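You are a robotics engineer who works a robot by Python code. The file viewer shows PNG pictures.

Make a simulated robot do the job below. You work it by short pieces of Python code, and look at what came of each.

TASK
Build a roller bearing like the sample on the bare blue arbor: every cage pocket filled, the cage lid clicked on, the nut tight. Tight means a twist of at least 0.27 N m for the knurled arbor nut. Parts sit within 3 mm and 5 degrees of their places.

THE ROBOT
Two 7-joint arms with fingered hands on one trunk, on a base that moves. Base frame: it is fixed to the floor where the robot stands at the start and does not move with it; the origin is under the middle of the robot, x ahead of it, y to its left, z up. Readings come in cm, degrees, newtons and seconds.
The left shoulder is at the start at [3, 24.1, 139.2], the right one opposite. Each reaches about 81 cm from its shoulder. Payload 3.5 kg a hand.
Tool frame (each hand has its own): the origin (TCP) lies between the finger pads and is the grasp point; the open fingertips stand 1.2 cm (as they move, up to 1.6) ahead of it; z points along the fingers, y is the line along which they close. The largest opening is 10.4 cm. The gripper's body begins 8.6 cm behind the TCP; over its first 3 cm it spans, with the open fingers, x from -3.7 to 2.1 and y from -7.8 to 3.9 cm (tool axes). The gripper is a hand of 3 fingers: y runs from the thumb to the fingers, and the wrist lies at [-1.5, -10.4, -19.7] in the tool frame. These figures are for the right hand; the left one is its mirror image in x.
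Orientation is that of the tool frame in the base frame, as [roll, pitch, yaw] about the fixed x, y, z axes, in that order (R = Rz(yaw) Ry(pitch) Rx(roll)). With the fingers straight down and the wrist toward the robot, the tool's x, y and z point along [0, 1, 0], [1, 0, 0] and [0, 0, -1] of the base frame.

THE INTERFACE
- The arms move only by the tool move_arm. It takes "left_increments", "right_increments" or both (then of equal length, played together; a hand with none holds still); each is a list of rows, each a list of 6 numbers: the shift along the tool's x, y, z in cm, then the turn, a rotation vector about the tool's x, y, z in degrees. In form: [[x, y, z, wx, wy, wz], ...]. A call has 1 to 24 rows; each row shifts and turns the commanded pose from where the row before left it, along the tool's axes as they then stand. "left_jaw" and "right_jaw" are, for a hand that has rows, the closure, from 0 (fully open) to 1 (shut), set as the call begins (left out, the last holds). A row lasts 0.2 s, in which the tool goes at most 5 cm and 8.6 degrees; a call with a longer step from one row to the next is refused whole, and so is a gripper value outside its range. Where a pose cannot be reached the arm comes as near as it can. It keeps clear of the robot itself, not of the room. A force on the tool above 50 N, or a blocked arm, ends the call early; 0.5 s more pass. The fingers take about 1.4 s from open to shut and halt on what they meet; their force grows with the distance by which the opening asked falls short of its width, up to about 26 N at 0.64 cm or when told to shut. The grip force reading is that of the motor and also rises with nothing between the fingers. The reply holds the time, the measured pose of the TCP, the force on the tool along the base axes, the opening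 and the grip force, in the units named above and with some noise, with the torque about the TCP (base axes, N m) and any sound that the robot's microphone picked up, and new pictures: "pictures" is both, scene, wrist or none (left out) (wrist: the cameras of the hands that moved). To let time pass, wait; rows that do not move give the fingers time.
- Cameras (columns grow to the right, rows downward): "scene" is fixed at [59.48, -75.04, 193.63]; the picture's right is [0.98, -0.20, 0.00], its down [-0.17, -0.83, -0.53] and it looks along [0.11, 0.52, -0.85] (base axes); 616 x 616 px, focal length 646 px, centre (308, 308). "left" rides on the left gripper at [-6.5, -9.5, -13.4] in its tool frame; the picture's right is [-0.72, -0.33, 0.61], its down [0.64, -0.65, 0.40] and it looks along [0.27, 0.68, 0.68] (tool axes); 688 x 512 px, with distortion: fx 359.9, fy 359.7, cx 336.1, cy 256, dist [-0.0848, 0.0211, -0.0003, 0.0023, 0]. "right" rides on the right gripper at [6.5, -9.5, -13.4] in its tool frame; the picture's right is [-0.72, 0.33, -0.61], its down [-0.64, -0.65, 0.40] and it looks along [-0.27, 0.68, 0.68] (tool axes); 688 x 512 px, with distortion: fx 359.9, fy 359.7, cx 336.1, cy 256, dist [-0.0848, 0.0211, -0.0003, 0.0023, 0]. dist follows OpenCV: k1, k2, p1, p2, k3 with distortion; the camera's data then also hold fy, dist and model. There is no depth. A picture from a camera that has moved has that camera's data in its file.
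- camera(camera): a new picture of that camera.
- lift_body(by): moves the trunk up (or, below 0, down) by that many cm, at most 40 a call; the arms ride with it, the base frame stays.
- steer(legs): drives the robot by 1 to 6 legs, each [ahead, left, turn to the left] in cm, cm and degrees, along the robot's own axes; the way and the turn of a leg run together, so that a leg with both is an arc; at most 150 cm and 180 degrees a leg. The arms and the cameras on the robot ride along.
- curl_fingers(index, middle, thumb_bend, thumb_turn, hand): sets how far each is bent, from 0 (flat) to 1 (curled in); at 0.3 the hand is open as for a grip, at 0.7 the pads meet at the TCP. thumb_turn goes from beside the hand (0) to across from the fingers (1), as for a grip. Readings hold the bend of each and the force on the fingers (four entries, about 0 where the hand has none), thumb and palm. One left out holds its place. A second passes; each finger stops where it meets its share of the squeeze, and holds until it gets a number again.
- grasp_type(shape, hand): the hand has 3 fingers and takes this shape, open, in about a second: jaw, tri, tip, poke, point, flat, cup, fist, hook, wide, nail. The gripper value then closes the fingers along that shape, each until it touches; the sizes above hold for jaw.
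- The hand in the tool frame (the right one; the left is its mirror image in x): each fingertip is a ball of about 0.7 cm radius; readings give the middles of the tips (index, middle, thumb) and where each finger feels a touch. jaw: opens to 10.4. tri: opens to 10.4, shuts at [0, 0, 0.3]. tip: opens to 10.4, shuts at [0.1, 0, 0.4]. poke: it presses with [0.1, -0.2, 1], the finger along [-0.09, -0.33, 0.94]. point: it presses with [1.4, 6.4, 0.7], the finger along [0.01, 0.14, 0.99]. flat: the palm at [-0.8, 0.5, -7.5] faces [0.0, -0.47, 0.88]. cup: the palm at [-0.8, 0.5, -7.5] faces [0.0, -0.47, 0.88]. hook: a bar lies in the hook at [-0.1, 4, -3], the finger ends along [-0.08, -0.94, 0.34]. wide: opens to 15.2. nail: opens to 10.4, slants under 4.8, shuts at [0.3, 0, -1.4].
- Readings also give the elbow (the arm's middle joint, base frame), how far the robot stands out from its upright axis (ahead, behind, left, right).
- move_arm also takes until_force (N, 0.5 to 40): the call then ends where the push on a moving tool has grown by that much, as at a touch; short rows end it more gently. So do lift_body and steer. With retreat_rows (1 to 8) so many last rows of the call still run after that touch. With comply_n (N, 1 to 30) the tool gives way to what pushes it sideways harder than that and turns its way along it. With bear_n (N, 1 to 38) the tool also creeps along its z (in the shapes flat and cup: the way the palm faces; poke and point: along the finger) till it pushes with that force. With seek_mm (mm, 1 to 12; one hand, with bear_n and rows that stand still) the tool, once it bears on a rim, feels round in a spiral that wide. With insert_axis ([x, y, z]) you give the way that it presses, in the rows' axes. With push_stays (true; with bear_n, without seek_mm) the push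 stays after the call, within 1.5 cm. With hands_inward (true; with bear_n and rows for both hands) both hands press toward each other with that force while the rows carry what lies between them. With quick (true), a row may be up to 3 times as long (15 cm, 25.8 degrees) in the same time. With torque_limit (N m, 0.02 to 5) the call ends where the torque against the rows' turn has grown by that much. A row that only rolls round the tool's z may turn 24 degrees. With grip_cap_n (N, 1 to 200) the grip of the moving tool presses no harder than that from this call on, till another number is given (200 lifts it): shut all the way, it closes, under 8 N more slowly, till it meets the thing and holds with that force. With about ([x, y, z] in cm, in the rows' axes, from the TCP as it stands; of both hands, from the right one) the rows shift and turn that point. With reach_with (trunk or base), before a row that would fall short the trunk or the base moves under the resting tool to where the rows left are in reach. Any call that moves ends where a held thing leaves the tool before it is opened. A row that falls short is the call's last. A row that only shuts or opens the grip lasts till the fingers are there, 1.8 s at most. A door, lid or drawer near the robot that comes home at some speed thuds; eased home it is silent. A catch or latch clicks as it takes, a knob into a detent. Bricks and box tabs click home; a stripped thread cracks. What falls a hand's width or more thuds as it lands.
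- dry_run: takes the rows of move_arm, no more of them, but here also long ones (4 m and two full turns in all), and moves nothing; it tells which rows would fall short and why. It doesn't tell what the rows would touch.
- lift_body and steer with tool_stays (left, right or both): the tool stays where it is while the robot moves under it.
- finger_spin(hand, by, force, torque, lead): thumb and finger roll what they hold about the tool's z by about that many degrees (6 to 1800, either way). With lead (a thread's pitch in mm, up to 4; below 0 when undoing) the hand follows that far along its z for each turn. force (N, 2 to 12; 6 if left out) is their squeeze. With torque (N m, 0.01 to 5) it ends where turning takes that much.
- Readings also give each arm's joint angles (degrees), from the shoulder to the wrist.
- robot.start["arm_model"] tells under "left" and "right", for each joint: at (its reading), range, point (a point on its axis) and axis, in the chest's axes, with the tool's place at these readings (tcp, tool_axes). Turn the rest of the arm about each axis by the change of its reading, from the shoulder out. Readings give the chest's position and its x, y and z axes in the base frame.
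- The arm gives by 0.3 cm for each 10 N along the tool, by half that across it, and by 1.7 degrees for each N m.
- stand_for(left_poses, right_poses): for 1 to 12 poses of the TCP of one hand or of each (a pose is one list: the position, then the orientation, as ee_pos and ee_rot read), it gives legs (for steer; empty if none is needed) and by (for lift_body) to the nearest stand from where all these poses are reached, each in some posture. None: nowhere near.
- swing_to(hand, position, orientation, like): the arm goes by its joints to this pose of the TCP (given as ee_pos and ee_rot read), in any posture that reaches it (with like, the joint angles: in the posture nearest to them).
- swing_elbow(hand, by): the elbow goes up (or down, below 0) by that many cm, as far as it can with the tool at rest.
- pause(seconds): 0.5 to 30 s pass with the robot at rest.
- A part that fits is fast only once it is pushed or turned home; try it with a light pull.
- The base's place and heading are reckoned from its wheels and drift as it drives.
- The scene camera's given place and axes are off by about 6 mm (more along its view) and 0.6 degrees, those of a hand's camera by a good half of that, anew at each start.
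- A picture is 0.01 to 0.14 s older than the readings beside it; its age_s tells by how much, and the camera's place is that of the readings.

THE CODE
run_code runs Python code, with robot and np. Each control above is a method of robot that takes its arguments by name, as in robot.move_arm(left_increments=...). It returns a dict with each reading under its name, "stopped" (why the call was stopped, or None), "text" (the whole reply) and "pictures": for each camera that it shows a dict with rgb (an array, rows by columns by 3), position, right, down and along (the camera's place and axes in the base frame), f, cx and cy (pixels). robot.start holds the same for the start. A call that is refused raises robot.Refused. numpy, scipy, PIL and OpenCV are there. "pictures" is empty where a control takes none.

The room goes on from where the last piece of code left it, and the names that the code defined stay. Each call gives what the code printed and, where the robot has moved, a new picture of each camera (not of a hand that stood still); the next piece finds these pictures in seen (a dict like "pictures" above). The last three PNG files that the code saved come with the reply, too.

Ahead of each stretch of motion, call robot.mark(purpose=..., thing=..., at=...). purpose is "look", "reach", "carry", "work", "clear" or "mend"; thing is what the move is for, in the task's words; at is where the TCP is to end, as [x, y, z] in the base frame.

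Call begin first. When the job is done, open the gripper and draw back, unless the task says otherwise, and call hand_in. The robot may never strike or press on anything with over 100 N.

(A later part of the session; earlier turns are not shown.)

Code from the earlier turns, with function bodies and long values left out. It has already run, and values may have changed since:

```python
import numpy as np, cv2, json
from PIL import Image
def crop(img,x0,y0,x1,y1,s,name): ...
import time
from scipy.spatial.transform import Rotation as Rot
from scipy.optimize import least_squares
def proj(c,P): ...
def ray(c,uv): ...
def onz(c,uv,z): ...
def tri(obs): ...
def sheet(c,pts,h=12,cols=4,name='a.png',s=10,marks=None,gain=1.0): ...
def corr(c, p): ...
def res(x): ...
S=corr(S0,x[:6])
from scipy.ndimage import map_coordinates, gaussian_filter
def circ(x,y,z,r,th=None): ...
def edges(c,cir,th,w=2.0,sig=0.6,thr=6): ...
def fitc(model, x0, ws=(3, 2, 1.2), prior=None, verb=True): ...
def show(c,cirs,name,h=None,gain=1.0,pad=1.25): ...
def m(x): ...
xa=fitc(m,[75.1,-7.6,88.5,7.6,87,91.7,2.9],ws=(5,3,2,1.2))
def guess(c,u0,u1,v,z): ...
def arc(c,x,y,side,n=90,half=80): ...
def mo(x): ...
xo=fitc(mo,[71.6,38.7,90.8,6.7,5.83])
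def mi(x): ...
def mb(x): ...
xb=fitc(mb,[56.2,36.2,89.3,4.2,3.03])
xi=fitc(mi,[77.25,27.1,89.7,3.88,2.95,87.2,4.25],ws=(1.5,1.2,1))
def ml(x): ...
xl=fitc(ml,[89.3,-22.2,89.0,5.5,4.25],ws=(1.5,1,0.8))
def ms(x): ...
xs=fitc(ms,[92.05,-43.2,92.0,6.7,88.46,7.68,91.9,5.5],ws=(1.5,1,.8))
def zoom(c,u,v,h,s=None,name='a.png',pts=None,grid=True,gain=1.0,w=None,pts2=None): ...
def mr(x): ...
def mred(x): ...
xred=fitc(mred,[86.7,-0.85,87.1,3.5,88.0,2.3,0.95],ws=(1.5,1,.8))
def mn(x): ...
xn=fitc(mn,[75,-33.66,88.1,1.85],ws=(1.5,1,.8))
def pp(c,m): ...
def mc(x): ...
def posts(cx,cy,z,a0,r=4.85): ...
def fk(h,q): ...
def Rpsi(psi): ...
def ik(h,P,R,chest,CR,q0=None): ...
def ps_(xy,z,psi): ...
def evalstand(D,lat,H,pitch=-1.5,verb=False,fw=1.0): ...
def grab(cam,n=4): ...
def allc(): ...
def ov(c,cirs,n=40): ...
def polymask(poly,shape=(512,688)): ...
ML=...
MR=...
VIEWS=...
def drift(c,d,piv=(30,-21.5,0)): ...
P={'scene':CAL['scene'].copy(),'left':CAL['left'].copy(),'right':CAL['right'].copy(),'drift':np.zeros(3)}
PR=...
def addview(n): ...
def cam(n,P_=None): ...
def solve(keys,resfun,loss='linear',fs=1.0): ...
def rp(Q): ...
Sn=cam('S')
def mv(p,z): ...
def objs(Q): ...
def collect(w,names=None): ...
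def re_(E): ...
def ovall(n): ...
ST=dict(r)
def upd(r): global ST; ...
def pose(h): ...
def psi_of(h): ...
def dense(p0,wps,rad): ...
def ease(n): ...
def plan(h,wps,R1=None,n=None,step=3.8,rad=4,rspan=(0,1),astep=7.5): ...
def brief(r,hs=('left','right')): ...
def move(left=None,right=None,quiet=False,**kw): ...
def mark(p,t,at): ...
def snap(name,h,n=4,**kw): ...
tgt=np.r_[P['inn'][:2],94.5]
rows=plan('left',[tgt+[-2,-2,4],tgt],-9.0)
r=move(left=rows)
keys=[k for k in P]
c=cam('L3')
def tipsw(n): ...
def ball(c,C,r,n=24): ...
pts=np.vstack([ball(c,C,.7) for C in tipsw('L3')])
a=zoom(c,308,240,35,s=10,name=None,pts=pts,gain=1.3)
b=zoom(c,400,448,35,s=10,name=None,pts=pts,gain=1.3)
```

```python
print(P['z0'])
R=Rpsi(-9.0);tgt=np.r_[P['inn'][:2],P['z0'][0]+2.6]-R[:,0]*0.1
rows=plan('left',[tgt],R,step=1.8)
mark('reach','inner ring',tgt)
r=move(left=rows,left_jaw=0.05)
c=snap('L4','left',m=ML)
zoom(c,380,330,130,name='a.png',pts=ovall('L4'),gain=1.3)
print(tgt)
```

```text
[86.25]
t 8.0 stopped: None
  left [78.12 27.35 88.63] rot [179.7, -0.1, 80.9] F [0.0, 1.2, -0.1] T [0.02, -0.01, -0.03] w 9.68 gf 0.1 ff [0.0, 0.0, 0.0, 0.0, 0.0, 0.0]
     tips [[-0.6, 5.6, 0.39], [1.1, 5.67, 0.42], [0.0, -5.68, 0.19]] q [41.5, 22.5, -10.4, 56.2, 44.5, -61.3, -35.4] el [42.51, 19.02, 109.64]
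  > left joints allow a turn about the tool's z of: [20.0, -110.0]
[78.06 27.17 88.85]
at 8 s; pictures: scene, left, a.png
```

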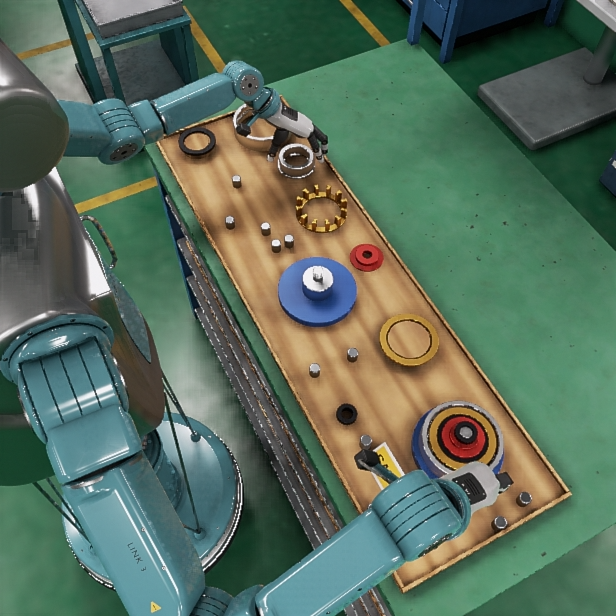

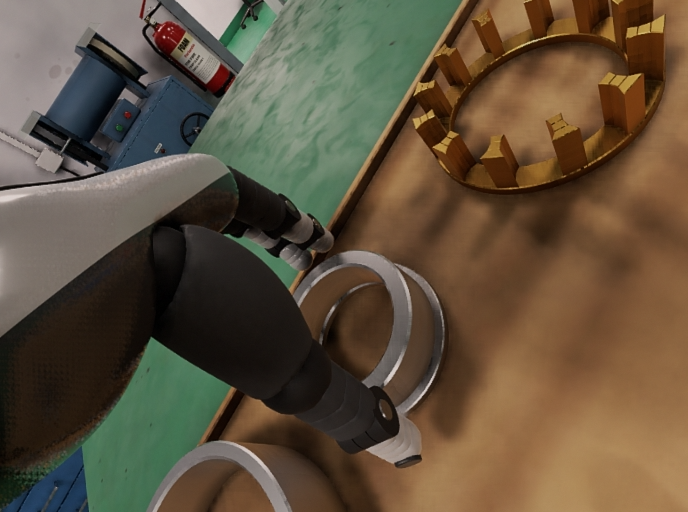

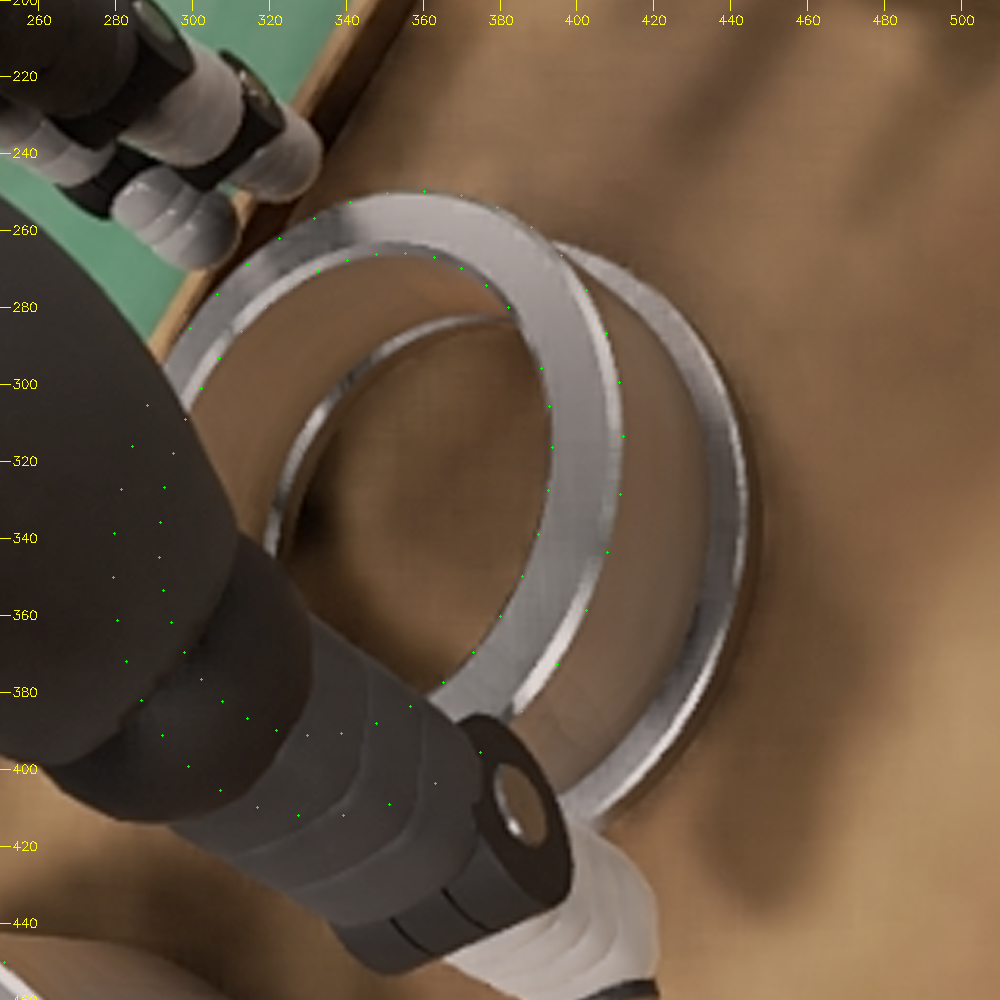

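```python
r=move(left=np.zeros((1,6)),left_jaw=1.0)
print(r['text'])
c=snap('L5','left',m=ML,only=('cag','out'))
zoom(c,360,330,130,name='a.png',pts=ovall('L5'),gain=1.3,pts2=np.vstack([ball(c,C,.7) for C in tipsw('L5')]))
```

```text
t 9.7 stopped: None
  left [78.11 27.33 88.65] rot [179.7, -0.1, 80.9] F [0.0, -0.5, 0.9] T [-0.03, 0.01, -0.03] w 7.03 gf 26.1 ff [14.9, 9.0, 0.0, 0.1, 24.6, 0.0]
     tips [[-0.61, 4.17, 0.34], [1.1, 4.24, 0.43], [-0.08, -4.34, 0.29]] q [41.5, 22.5, -10.4, 56.3, 44.5, -61.3, -35.3] el [42.51, 19.02, 109.64]
  > left_mean force: [0.19, -0.09, -0.12]
  > left_touch: [[-0.5, 3.84, 0.35], [1.2, 3.9, 0.38], [0.03, -3.8, 0.34]]
  > right_mean force: [-0.04, 0.04, 0.13]
  > left joints allow a turn about the tool's z of: [20.0, -110.0]
time_s: 9.7
left_ee_pos: [78.11, 27.33, 88.65]
left_ee_rot: [179.7, -0.1, 80.9]
left_ft_force: [0.0, -0.5, 0.9]
left_mean force: [0.19, -0.09, -0.12]
left_ft_torque: [-0.03, 0.01, -0.03]
left_gripper_width: 7.03
left_gripper_force: 26.1
left_shape: jaw
left_bend: [0.43, 0.42, 0.44, 0.99]
left_finger forces: [14.9, 9.0, 0.0, 0.1, 24.6, 0.0]
left_fingertips: [[-0.61, 4.17, 0.34], [1.1, 4.24, 0.43], [-0.08, -4.34, 0.29]]
left_touch: [[-0.5, 3.84, 0.35], [1.2, 3.9, 0.38], [0.03, -3.8, 0.34]]
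left_joint angles: [41.5, 22.5, -10.4, 56.3, 44.5, -61.3, -35.3]
left_elbow: [42.51, 19.02, 109.64]
right_ee_pos: [83.6, -57.35, 108.31]
right_ee_rot: [-180.0, 0.0, 107.2]
right_ft_force: [-0.5, 0.1, 0.0]
right_mean force: [-0.04, 0.04, 0.13]
right_ft_torque: [-0.01, -0.01, 0.01]
right_gripper_width: 10.38
right_gripper_force: 0.0
right_shape: jaw
right_bend: [0.3, 0.3, 0.3, 0.97]
right_finger forces: [0.0, 0.1, 0.0, 0.0, 0.1, 0.0]
right_fingertips: [[0.64, 5.76, 0.24], [-1.07, 5.9, 0.45], [-0.02, -5.87, 0.12]]
right_joint angles: [-2.6, 58.2, 30.4, 110.5, 62.6, -82.8, 2.8]
right_elbow: [49.76, -67.9, 115.33]
left joints allow a turn about the tool's z of: [20.0, -110.0]
trunk travel left (down, up): [-39.7, 35.8]
robot x, y, heading: [30.13, -21.56, 17.0]
stands out: [67.6, 24.0, 43.4, 58.5]
chest position: [32.35, -20.77, 130.25]
chest axes: [[0.9532, 0.2957, -0.0633], [-0.2963, 0.9551, 0.0], [0.0605, 0.0187, 0.998]]
at 10 s; pictures: scene, left, a.png
```

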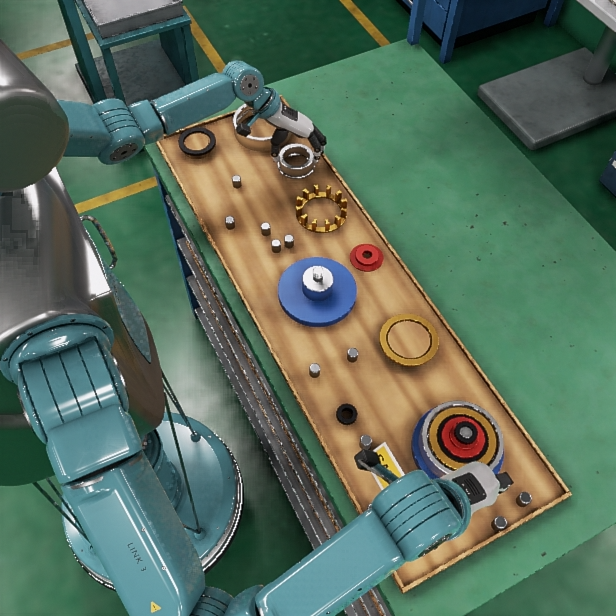

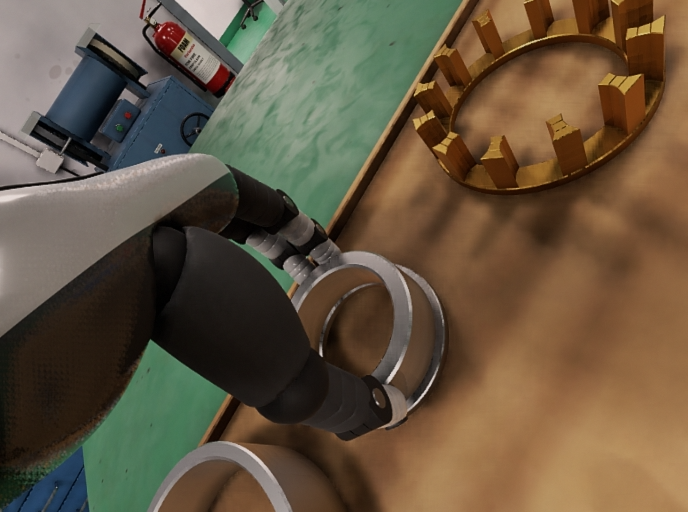

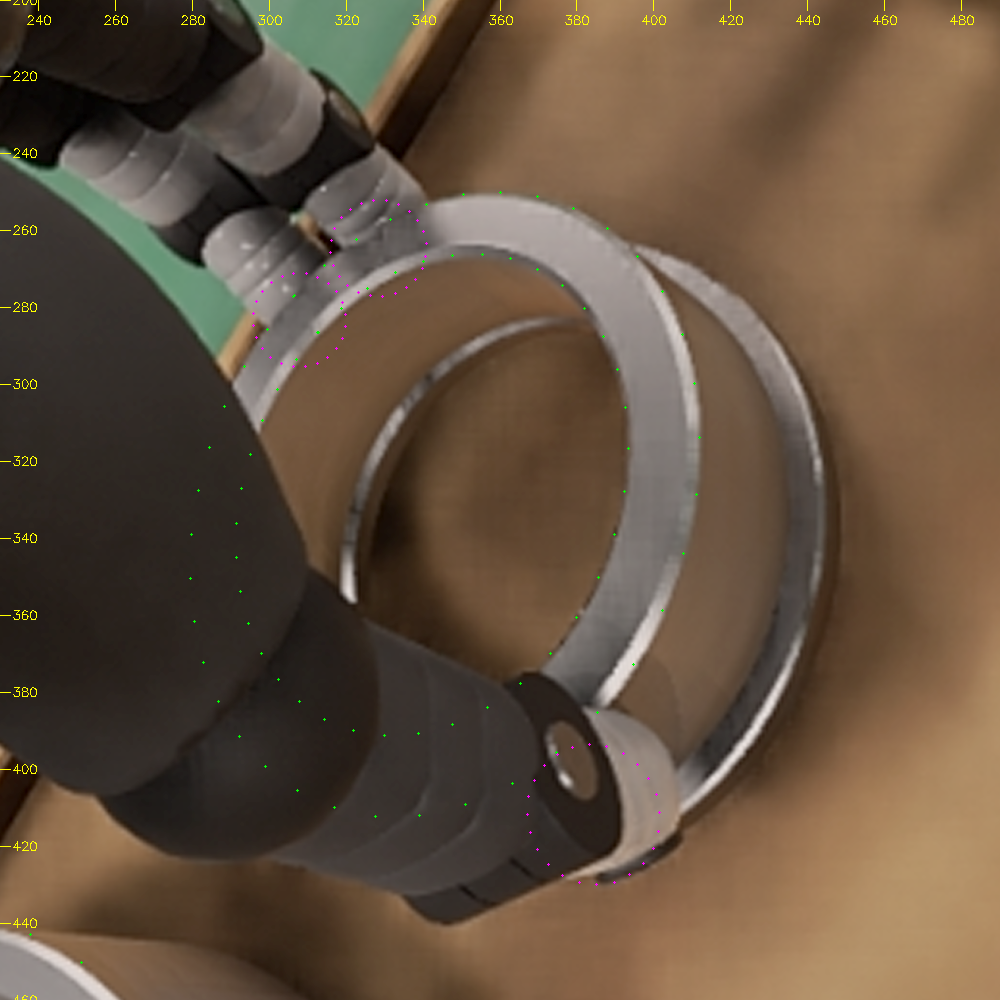

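```python
VIEWS['L5']['only']=('cag','out');VIEWS['L4']['only']=('cag','out','inn')
z0=P['z0'][0];A=P['arb'][:2].copy()
p,R=pose('left')
rl_=plan('left',[p+[0,0,10.5],np.r_[A,99.2],np.r_[A,95.3]],-30.0,rspan=(0.15,0.85),rad=5)
t6=np.r_[P['r6'],97.5]
rr_=plan('right',[t6+[0,-6,5],t6],60.0,n=len(rl_),rad=8)
print(len(rl_),np.abs(rr_).max(0),robot.dry_run(left_increments=rl_.tolist(),right_increments=rr_.tolist())['text'])
```

```text
15 [2.83 1.78 1.77 0.   0.   3.34] every row is in reach
left fingertips at the last pose, as now bent (base frame): [[79.4, -10.3, 95.1], [80.3, -8.9, 95.1], [72.2, -5.7, 95.2]]
right fingertips at the last pose, as now bent (base frame): [[74.2, -19.6, 97.2], [75.7, -20.3, 97.1], [68.9, -30.0, 97.3]]
at 10 s; pictures: scene
```

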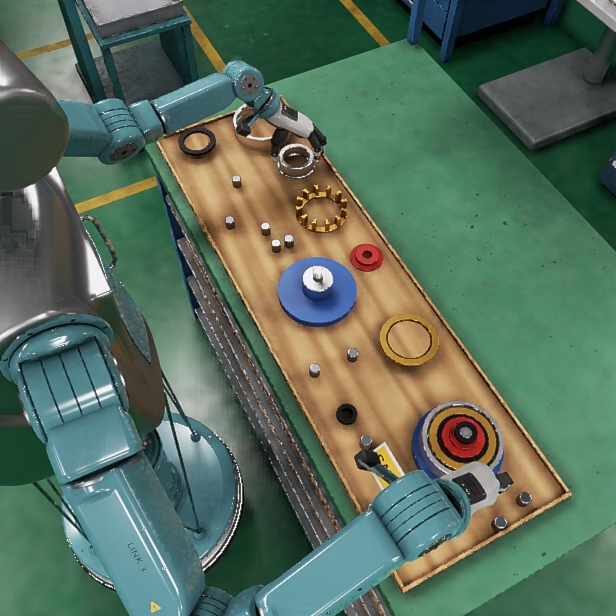

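```python
mark('carry','inner ring',np.r_[A,90.4])
r=move(left=rl_,right=rr_)
c=snap('L6','left',m=ML);c2=snap('R6','right',m=MR);S6=grab('scene',2)
zoom(c,344,256,256,w=344,s=2,name='a.png',pts=ovall('L6'),gain=1.2)
zoom(c2,344,256,256,w=344,s=2,name='b.png',pts=ovall('R6'))
```

```text
t 13.9 stopped: None
  left [75.74 -7.82 95.51] rot [-179.9, 0.2, 60.4] F [0.1, -0.1, -4.8] T [-0.04, 0.05, 0.0] w 6.78 gf 26.3 ff [15.1, 9.4, 0.0, 0.1, 24.3, 0.0]
     tips [[-0.61, 4.17, 0.34], [1.1, 4.24, 0.43], [-0.02, -4.34, 0.28]] q [39.8, 11.4, -46.2, 95.9, 32.6, -75.0, 4.3] el [44.44, 12.32, 107.07]
  right [ 71.67 -25.15  97.51] rot [179.9, -0.1, 150.0] F [-0.1, -0.2, -1.0] T [-0.01, -0.02, -0.03] w 10.38 gf 0.1 ff [0.0, 0.1, 0.0, 0.0, 0.0, 0.0]
     tips [[0.64, 5.76, 0.24], [-1.07, 5.9, 0.45], [-0.02, -5.87, 0.12]] q [17.4, 37.3, -26.0, 128.1, 42.8, -79.2, 3.3] el [54.59, -57.21, 106.67]
  > left_touch: [[-0.51, 3.87, 0.47], [1.19, 3.88, 0.38], [-0.01, -3.8, 0.34]]
  > left joints allow a turn about the tool's z of: [90.0, -80.0]
  > right joints allow a turn about the tool's z of: [80.0, -210.0]
at 14 s; pictures: scene, right, left, a.png, b.png
```

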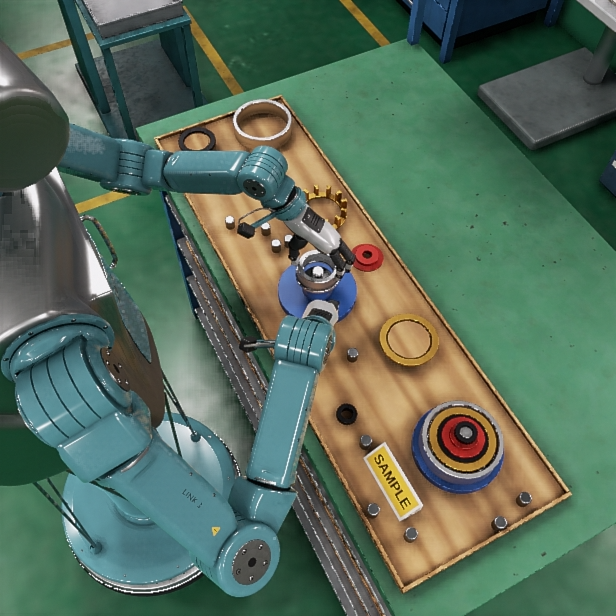

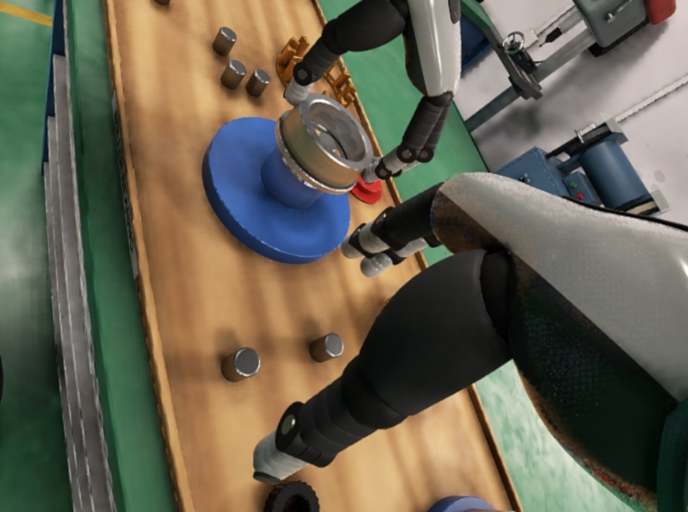

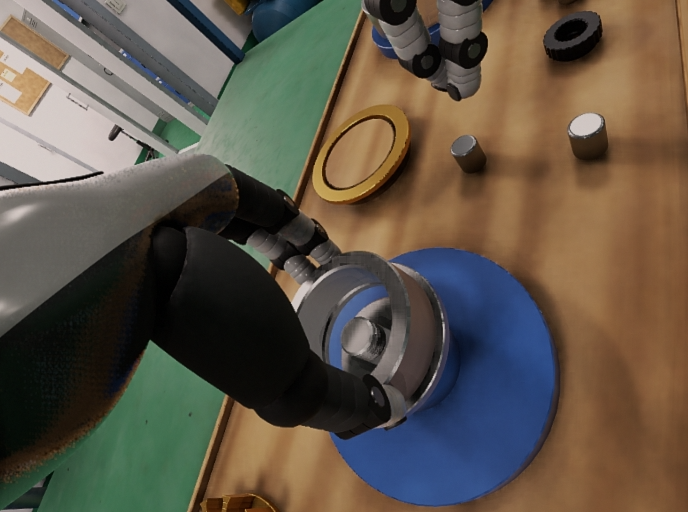

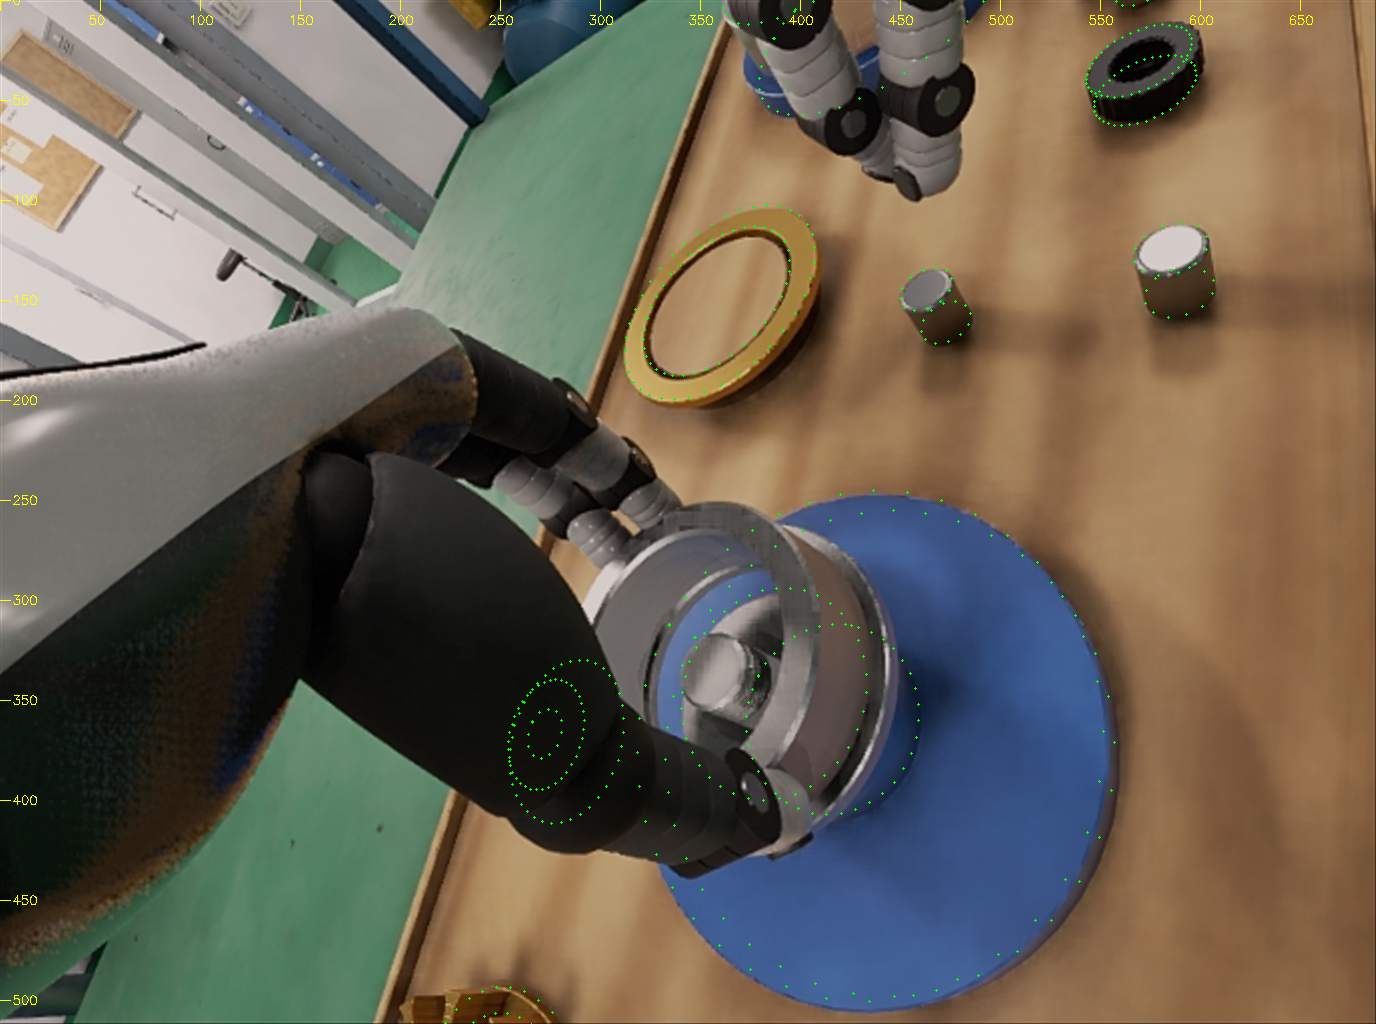

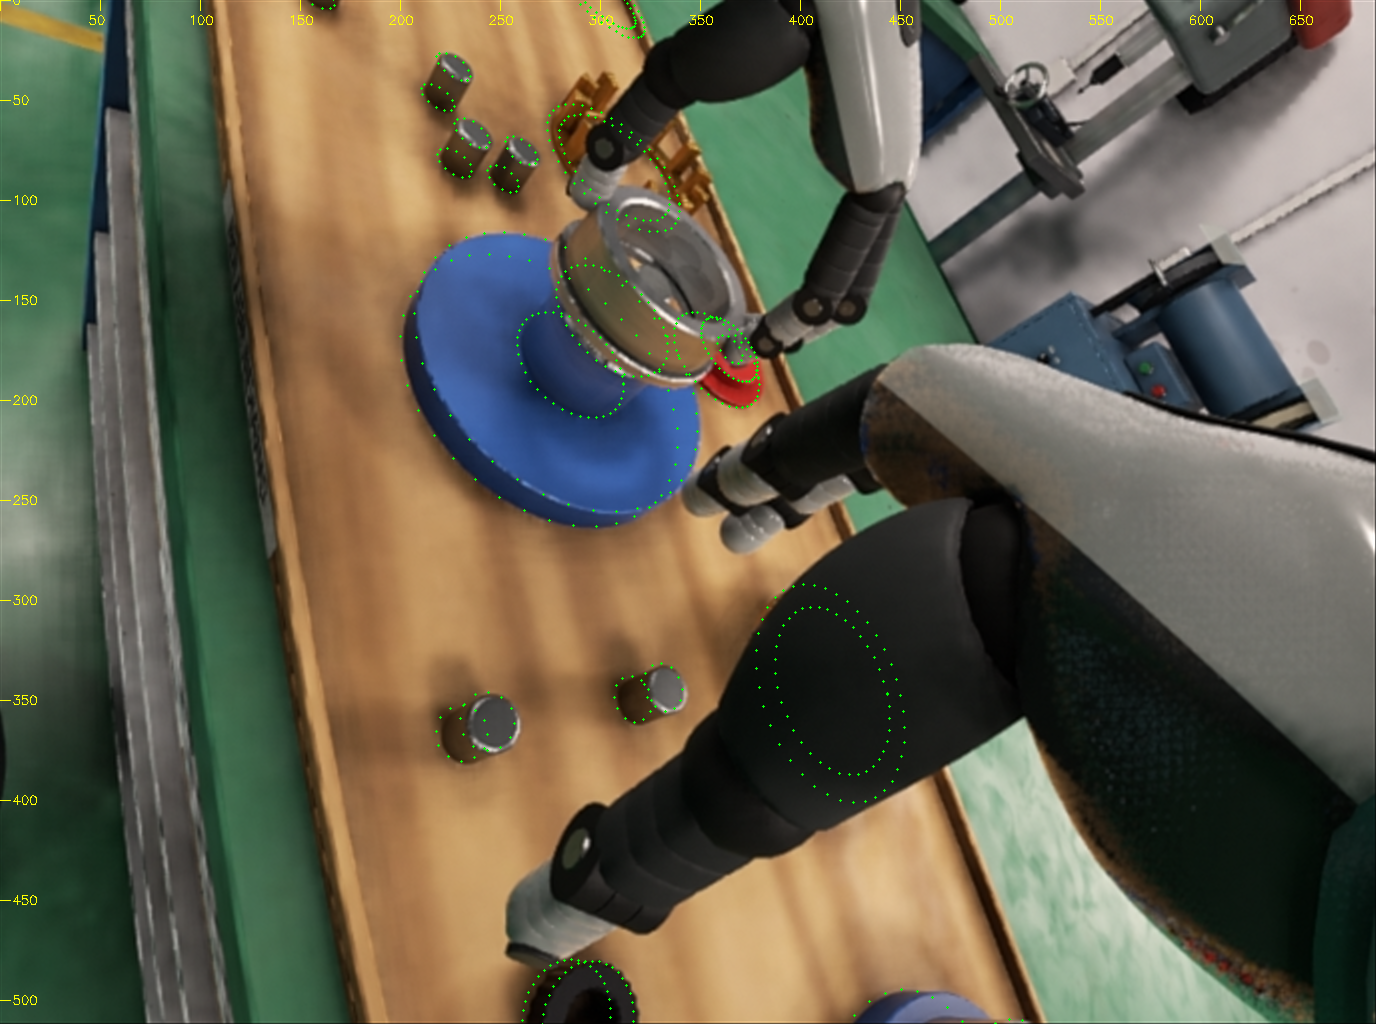

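```python
VIEWS['L6']['m']=ML|polymask([(285,300),(340,245),(400,255),(440,290),(455,340),(440,390),(405,425),(330,445)])|polymask([(360,0),(490,0),(485,100),(440,100)])
VIEWS['L6']['only']=('arb','lid','r5','r6','nut')
VIEWS['R6']['m']=MR|polymask([(272,130),(285,80),(350,0),(470,0),(440,170),(350,198),(310,190),(280,165)])
VIEWS['R6']['only']=('arb','r2','r3','r4','r5','r6')
keys=[k for k in P]
for w in (2.5,1.2):
    E=collect(w if w<2 else 1.5,[n for n in VIEWS if n[1:]!='6'])+collect(w,['L6','R6']);f,ix=solve(keys,re_(E),'cauchy',0.6)
for k in P: print(k,P[k])
```

```text
scene [ 0.09  0.13 -1.   -0.58  0.27 -0.49]
left [ 0.02 -0.01  0.38  0.06  0.03  0.23]
right [ 0.2  -0.24  0.01 -0.12  0.18  0.19]
drift [ 0.36 -0.27  0.14]
vL0 [-0.    0.    0.02 -0.02 -0.04  0.03]
vR0 [ 0.01  0.   -0.02  0.    0.01 -0.02]
vL1 [-0.01 -0.    0.02 -0.01 -0.02  0.02]
vR1 [ 0.03 -0.03  0.02  0.05  0.06 -0.02]
vL2 [ 0.03  0.   -0.01 -0.02  0.03 -0.06]
vR2 [-0.03  0.03 -0.03 -0.06 -0.07  0.05]
r0 [64.19 23.7 ]
r1 [61.23 12.44]
r2 [68.39  9.38]
r3 [69.8  4.6]
r4 [72.62  5.33]
r5 [ 79.54 -22.96]
r6 [ 71.98 -24.77]
r7 [ 77.9 -39.9]
r8 [ 76.31 -51.39]
r9 [ 81.31 -56.25]
r10 [ 95.85 -57.29]
r11 [101.18 -54.31]
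z0 [86.29]
rolr [0.97 2.24]
arb [75.97 -7.62  1.69  7.74  5.27  2.96]
inn [78.23 27.29  2.84  3.87  3.    4.2 ]
out [72.53 39.64  3.47  6.77  5.93]
blk [56.9  36.83  2.3   4.29  2.99]
lid [ 90.64 -22.02   2.04   5.52   4.26]
cag [80.85 12.59  5.39  4.39]
red [87.77 -0.92  3.54  1.12  2.34  1.05]
nut [ 76.02 -34.15   1.52   1.67]
sam [ 93.24 -43.64   5.33]
vL3 [-0.01  0.   -0.07  0.03  0.05 -0.03]
vL4 [ 0.02  0.01  0.01 -0.    0.01  0.02]
vL5 [ 0.   -0.    0.01  0.02  0.    0.01]
vL6 [-0.02 -0.02  0.04  0.   -0.02  0.03]
vR6 [-0.   -0.01  0.02  0.    0.01 -0.  ]
at 14 s; pictures: none, as the robot has not moved
```

```python
def circ3(b,h,r,th):
    # b: x,y,z,tilt about x, tilt about y (deg)
    R=Rot.from_rotvec(np.radians([b[3],b[4],0])).as_matrix()
    return np.stack([r*np.cos(th),r*np.sin(th),np.full(len(th),h)],1)@R.T+b[:3]
def gimg(c,sig=.6):
    if '_g' not in c: c['_g']=[gaussian_filter(c['rgb'][...,k].astype(float),sig) for k in range(3)];c['_gs']=sig
    return c['_g']
def edges3(c,X,X2,w,thr=6,mask=None):
    g=gimg(c);p=proj(c,X);t=proj(c,X2)-p;t/=np.linalg.norm(t,axis=1,keepdims=True);n=np.stack([t[:,1],-t[:,0]],1)
    s=np.arange(-w-0.5,w+0.51,0.1);Q=p[:,None,:]+s[None,:,None]*n[:,None,:]
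    Vv=np.stack([map_coordinates(gg,[Q[...,1],Q[...,0]],order=1,mode='nearest') for gg in g],-1)
    G=np.linalg.norm(Vv[:,10:]-Vv[:,:-10],axis=-1);ss=s[5:-5];k=G.argmax(1);ok=(k>0)&(k<len(ss)-1)&(G.max(1)>thr)
    H,W=c['rgb'].shape[:2];ok&=(p[:,0]>2)&(p[:,0]<W-3)&(p[:,1]>2)&(p[:,1]<H-3)
    if mask is not None: ok&=~mask[np.clip(p[:,1].astype(int),0,H-1),np.clip(p[:,0].astype(int),0,W-1)]
    return ok,p+ss[k][:,None]*n,n
def fitbody(b0,spec,ws=(3,2,1.2),sig=(1,1,1,5,5),verb=True):
    # spec: list of (cam,h,r,side,mask)
    b0=np.array(b0,float);b=b0.copy()
    for w in ws:
        E=[]
        for c,h,r_,sd,m in spec:
            th=arc(c,b[0],b[1],sd);ok,q,n=edges3(c,circ3(b,h,r_,th),circ3(b,h,r_,th+1e-3),w,mask=m)
            if ok.sum()>2: E.append((c,h,r_,th[ok],q[ok],n[ok]))
        def F(b):
            r=np.concatenate([np.sum((proj(c,circ3(b,h,r_,th))-q)*n,1) for c,h,r_,th,q,n in E])
            return np.r_[np.sign(r)*0.5*np.sqrt(np.log1p((r/0.5)**2))/0.8,(b-b0)/np.array(sig)]
        f=least_squares(F,b);b=f.x
    if verb: print('body',b,'n',len(f.fun),'med',np.median(np.abs(f.fun[:-5])).round(2))
    return b
def bpts(c,b,hr,n=60): return np.vstack([proj(c,circ3(b,h,r_,np.linspace(0,6.283,n))) for h,r_ in hr])
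def view(cs,b,hr,name='a.png',size=700,pad=1.35,gain=1.2,extra=None):
    ims=[]
    for c in cs:
        Q=bpts(c,b,hr);m=(Q.max(0)+Q.min(0))/2;h=(Q.max(0)-Q.min(0)).max()/2*pad
        ims.append(zoom(c,m[0],m[1],h,s=size/(2*h),name=None,pts=Q,gain=gain,pts2=None if extra is None else proj(c,extra))[:size,:size])
    Image.fromarray(np.hstack(ims)).save(name)
cl,cr=cam('L6'),cam('R6');z0=P['z0'][0];A=P['arb'][:2].copy()
p5,R5=VIEWS['L5']['tcp'];p,R=pose('left')
top=p+R@(R5.T@(np.r_[P['inn'][:2],z0+P['inn'][2]]-p5))
b0=np.r_[top,0,0];print(b0,A)
MLc=polymask([(0,185),(200,148),(240,165),(315,205),(345,250),(318,280),(298,295),(292,300),(312,345),(365,372),(400,380),(412,405),(405,430),(340,445),(240,420),(160,345),(60,480),(0,512)])
spec=[(cl,0,3.88,'all',MLc),(cl,-0.12,3.0,'far',MLc),(cl,-2.4,4.23,'near',MLc),(cr,0,3.85,'far',None),(cr,-2.85,4.2,'near',None)]
b=fitbody(b0,spec)
view([cl,cr],b,[(0,3.88),(-.12,3.0),(-2.4,4.23),(-2.85,4.2)],size=900)
```

```text
[75.84 -7.9  96.    0.    0.  ] [75.97 -7.62]
body [75.97 -7.73 95.84 -0.5   0.98] n 139 med 0.26
at 14 s; pictures: a.png
```

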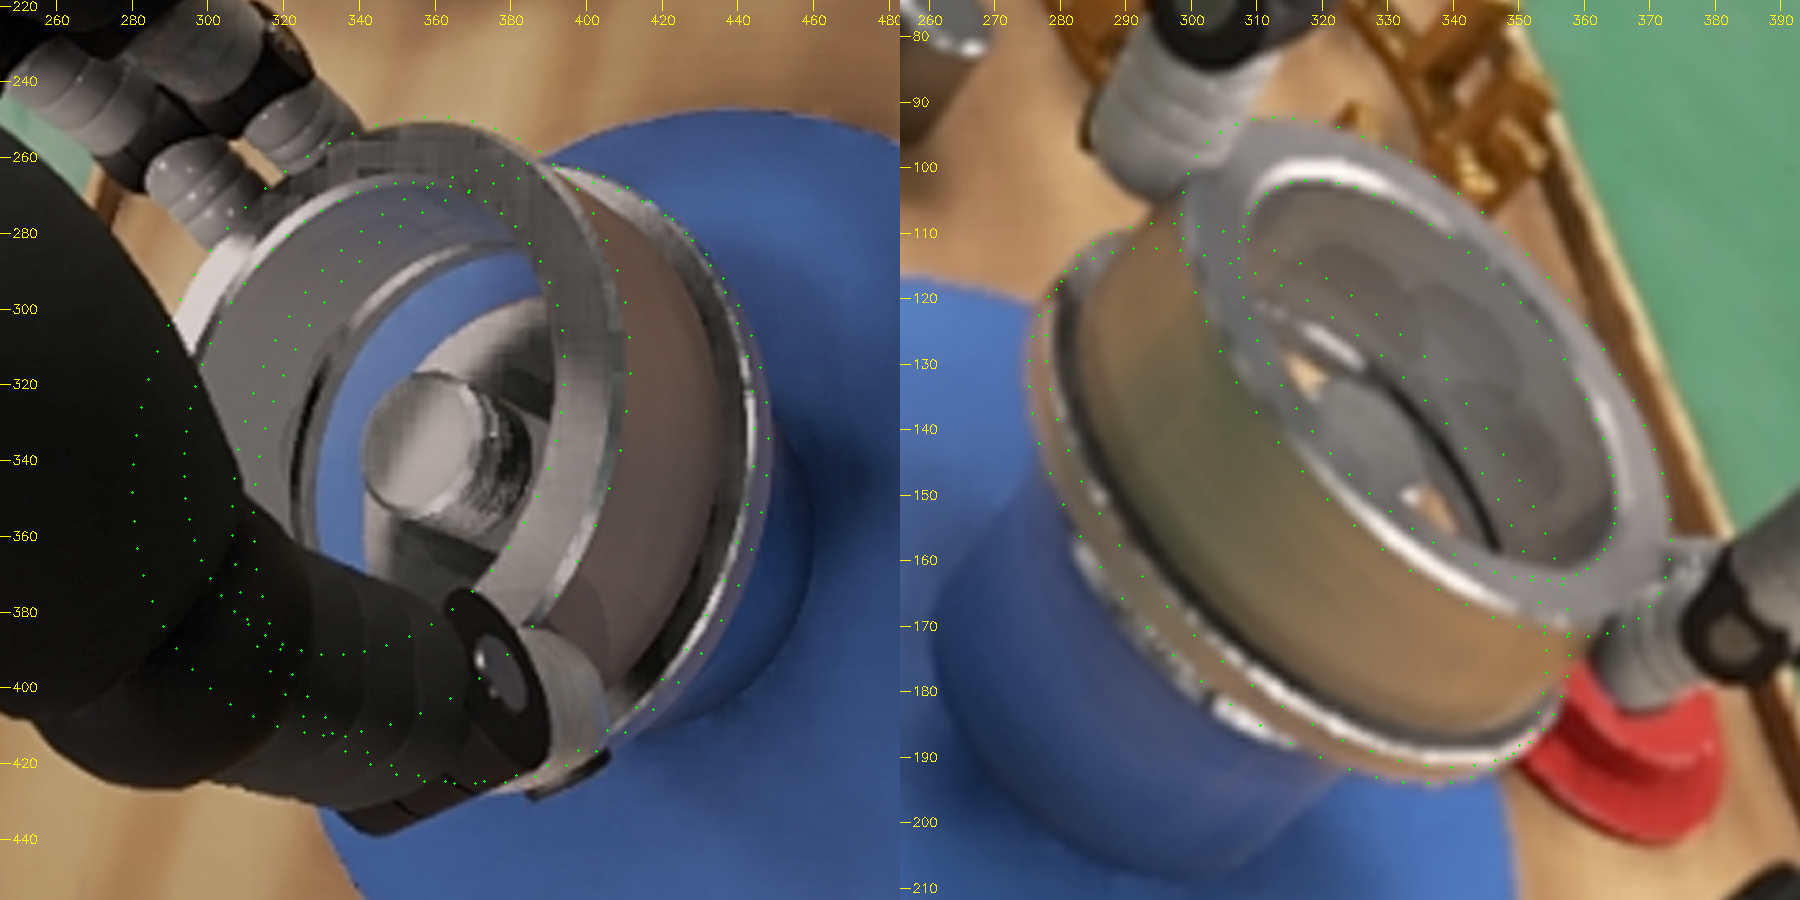

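```python
def line(h,d,n,R1=None):
    # straight, even rows by the base-frame shift d
    p,R=pose(h);w=np.zeros(3) if R1 is None else Rot.from_matrix(R.T@R1).as_rotvec()
    return np.array([np.r_[(R@Rot.from_rotvec(w*k/n).as_matrix()).T@np.asarray(d,float)/n,np.degrees(w)/n] for k in range(n)])
rows=np.vstack([line('left',[0.05,0.13,-0.8],2),line('left',[0,0,-4.7],12)])
r=move(left=rows,until_force=7)
```

```text
t 15.7 stopped: stopped in row 6 (left hand): the force on the tool changed by as much as was asked; the commanded pose now lies on the row's line, as far along as the tool got
  left [76.03 -7.48 94.01] rot [-179.8, 0.1, 60.4] F [-0.6, -0.1, -1.9] T [0.03, 0.09, -0.01] w 6.74 gf 26.8 ff [15.8, 9.1, 0.1, 0.0, 25.5, 0.0]
     tips [[-0.6, 4.1, 0.49], [1.1, 4.24, 0.43], [-0.02, -4.34, 0.28]] q [39.2, 11.4, -46.5, 93.5, 32.5, -72.7, 3.1] el [44.17, 12.18, 106.88]
  > left_touch: [[-0.5, 3.81, 0.41], [1.22, 3.92, 0.39], [0.04, -3.87, 0.31]]
  > left joints allow a turn about the tool's z of: [90.0, -70.0]
  > stopped in row 6 (left hand): the force on the tool changed by as much as was asked; the commanded pose now lies on the row's line, as far along as the tool got
at 16 s; pictures: scene, left
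```

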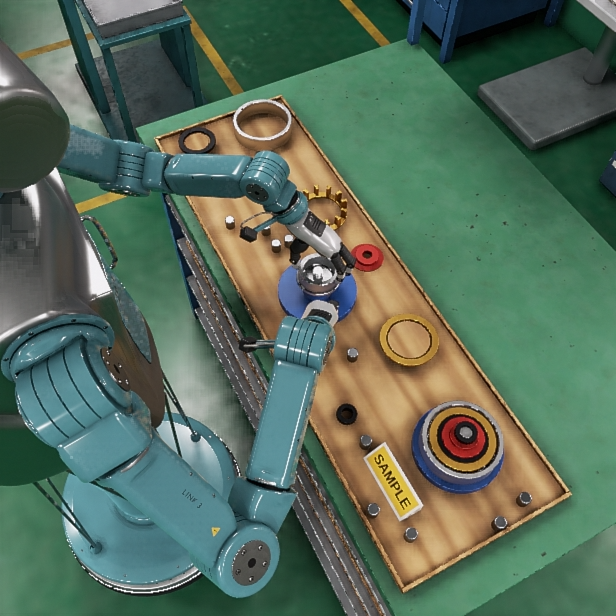

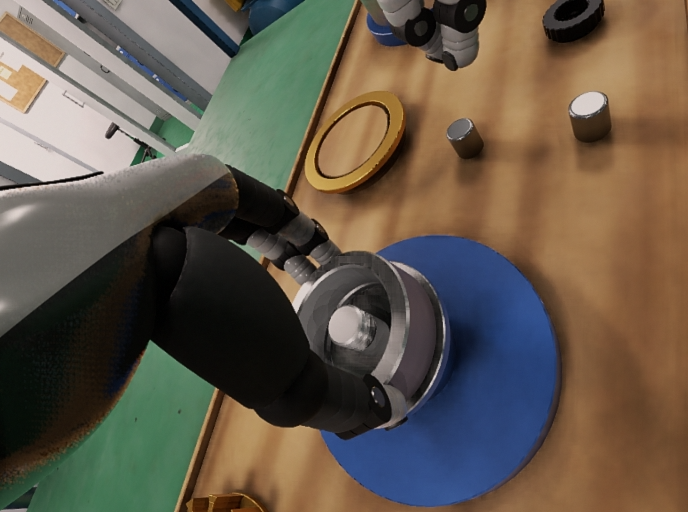

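```python
def camT(n):
    v=VIEWS[n];p,R=v['tcp'];c=v['c']
    return R.T@(c['position']-p),R.T@np.stack([c['right'],c['down'],c['along']],1)
np.set_printoptions(precision=3)
cl=snap('L7','left',m=VIEWS['L6']['m'],only=('arb','lid','r5','r6','nut'));cr=snap('R7','right',m=VIEWS['R6']['m'],only=('arb','r2','r3','r4','r5','r6'))
for n in ('L3','L4','L5','L6','L7','R6','R7'): print(n,camT(n)[0],camT(n)[1][:,2],VIEWS[n]['c']['position'])
def refine(names,ws=(2.5,1.2)):
    for w in ws:
        E=collect(w,names);solve(['v'+n for n in names],re_(E),'cauchy',0.6)
    for n in names: print(n,P['v'+n])
    return [cam(n) for n in names]
cl,cr=refine(['L7','R7'])
spec=[(cl,0,3.88,'all',MLc),(cl,-0.12,3.0,'far',MLc),(cl,-2.4,4.23,'near',MLc),(cr,0,3.85,'far',None),(cr,-2.85,4.2,'near',None)]
b=fitbody(b+[0.25,0.3,-1.5,0,0],spec);print(A)
view([cl,cr],b,[(0,3.88),(-.12,3.0),(-2.4,4.23),(-2.85,4.2)],size=900)
```

```text
L3 [ -6.614  -9.439 -13.289] [0.269 0.685 0.677] [ 67.53  22.17 107.79]
L4 [ -6.64   -9.475 -13.541] [0.268 0.682 0.681] [ 67.64  22.28 102.11]
L5 [ -6.64   -9.475 -13.541] [0.268 0.682 0.681] [ 67.63  22.26 102.13]
L6 [ -6.482  -9.57  -13.341] [0.271 0.684 0.678] [ 64.26  -8.7  108.89]
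L7 [ -6.648  -9.521 -13.355] [0.268 0.683 0.68 ] [ 64.52  -8.56 107.41]
R6 [  6.466  -9.458 -13.385] [-0.268  0.685  0.678] [ 61.35 -30.14 110.89]
R7 [  6.457  -9.453 -13.395] [-0.268  0.685  0.677] [ 61.32 -30.13 110.91]
L7 [-0.068  0.009  0.041 -0.042 -0.087 -0.058]
R7 [-0.029  0.012  0.016 -0.033 -0.015  0.013]
body [76.164 -7.418 94.393 -2.411  2.062] n 155 med 0.27
[75.974 -7.616]
at 16 s; pictures: a.png
```

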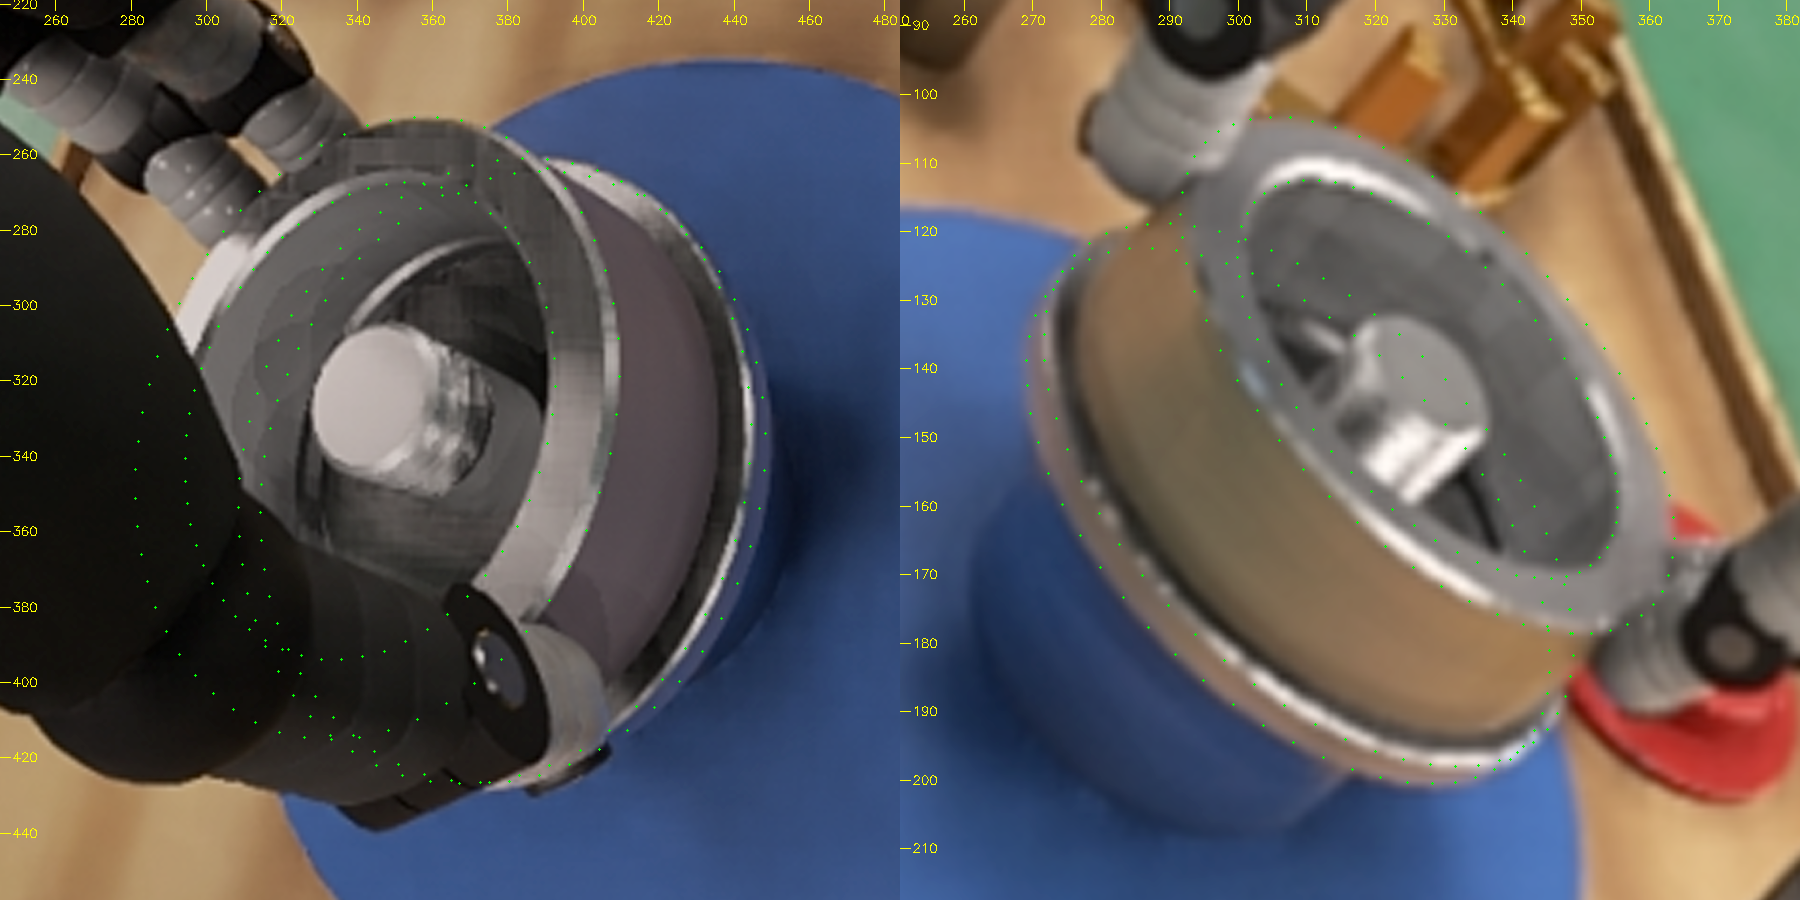

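```python
mark('work','inner ring',np.r_[A,90.4])
rows=np.vstack([line('left',[-0.18,-0.18,0],2),np.zeros((16,6))])
r=move(left=rows,bear_n=5)
```

```text
t 19.6 stopped: None
  left [75.86 -7.72 91.64] rot [-179.9, 0.0, 60.4] F [0.6, -0.4, -4.2] T [0.03, -0.02, 0.02] w 6.75 gf 26.0 ff [16.6, 9.1, 0.0, 0.1, 24.7, 0.1]
     tips [[-0.6, 4.1, 0.49], [0.99, 4.32, 0.39], [-0.31, -4.33, 0.32]] q [37.2, 11.3, -47.3, 91.2, 31.2, -68.8, 2.2] el [43.47, 12.01, 106.25]
  > left_mean force: [-0.18, -0.1, -4.01]
  > left_touch: [[-0.47, 3.83, 0.38], [0.91, 3.89, 0.38], [-0.14, -3.9, 0.35]]
  > right_mean force: [0.14, 0.07, 0.05]
  > left joints allow a turn about the tool's z of: [80.0, -70.0]
at 20 s; pictures: scene, left
```

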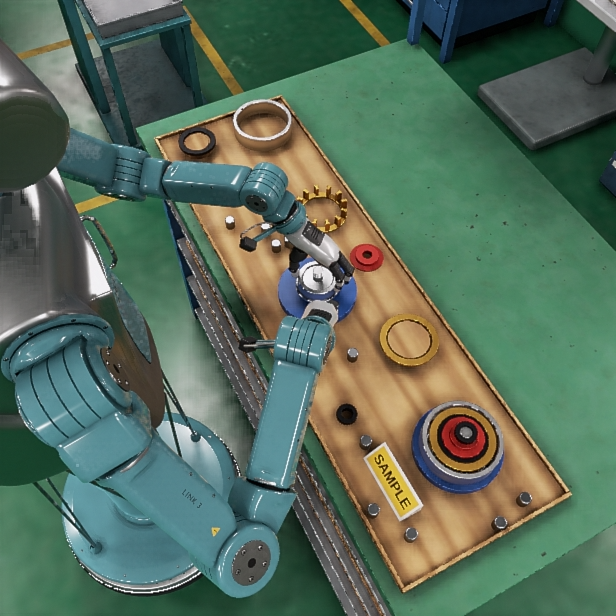

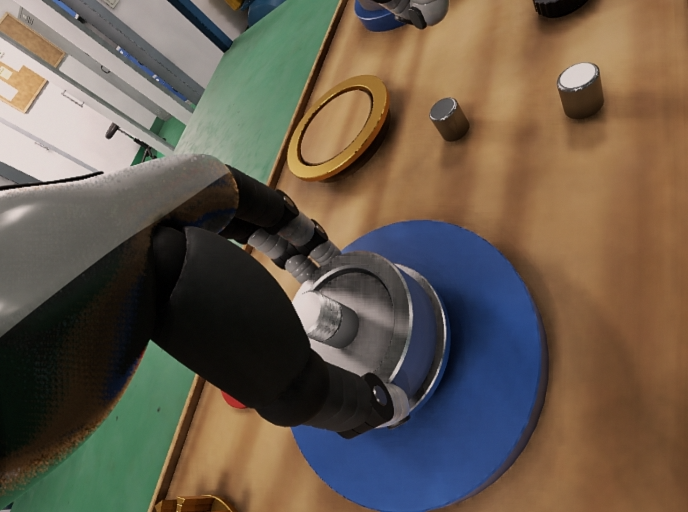

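```python
r=move(left=line('left',[0,0,-1.8],6),until_force=9)
cl=snap('L8','left',m=VIEWS['L6']['m'],only=('arb','lid','r5','r6'));cr=snap('R8','right',m=VIEWS['R6']['m'],only=('arb','r2','r3','r4','r5','r6'))
cl,cr=refine(['L8','R8'])
spec=[(cl,0,3.88,'all',MLc),(cl,-2.4,4.23,'near',MLc),(cr,0,3.85,'far',None),(cr,-2.85,4.2,'near',None)]
b=fitbody(np.r_[A,z0+1.69+2.85,0,0],spec);print(A,z0+1.69+2.85)
view([cl,cr],b,[(0,3.88),(-.12,3.0),(-2.4,4.23),(-2.85,4.2)],size=800)
```

```text
t 21.4 stopped: stopped in row 6 (left hand): the force on the tool changed by as much as was asked; the commanded pose now lies on the row's line, as far along as the tool got
  left [75.76 -7.71 90.74] rot [179.9, 0.1, 60.4] F [-0.1, -1.0, -2.1] T [-0.05, -0.11, -0.03] w 6.81 gf 25.5 ff [16.9, 9.5, 0.1, 0.0, 25.4, 0.0]
     tips [[-0.6, 4.1, 0.49], [0.99, 4.32, 0.39], [-0.01, -4.24, 0.32]] q [36.5, 11.2, -47.6, 90.0, 30.8, -67.1, 1.6] el [43.0, 11.96, 105.9]
  > left_touch: [[-0.44, 3.8, 0.37], [1.09, 3.83, 0.37], [0.07, -3.88, 0.33]]
  > left joints allow a turn about the tool's z of: [80.0, -70.0]
  > stopped in row 6 (left hand): the force on the tool changed by as much as was asked; the commanded pose now lies on the row's line, as far along as the tool got
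L8 [-0.035  0.058  0.067 -0.083  0.001 -0.006]
R8 [-0.028 -0.016  0.018 -0.012 -0.024  0.007]
body [75.978 -7.634 91.054  0.056  0.088] n 114 med 0.24
[75.974 -7.616] 90.83417526660341
at 21 s; pictures: scene, left, a.png
```

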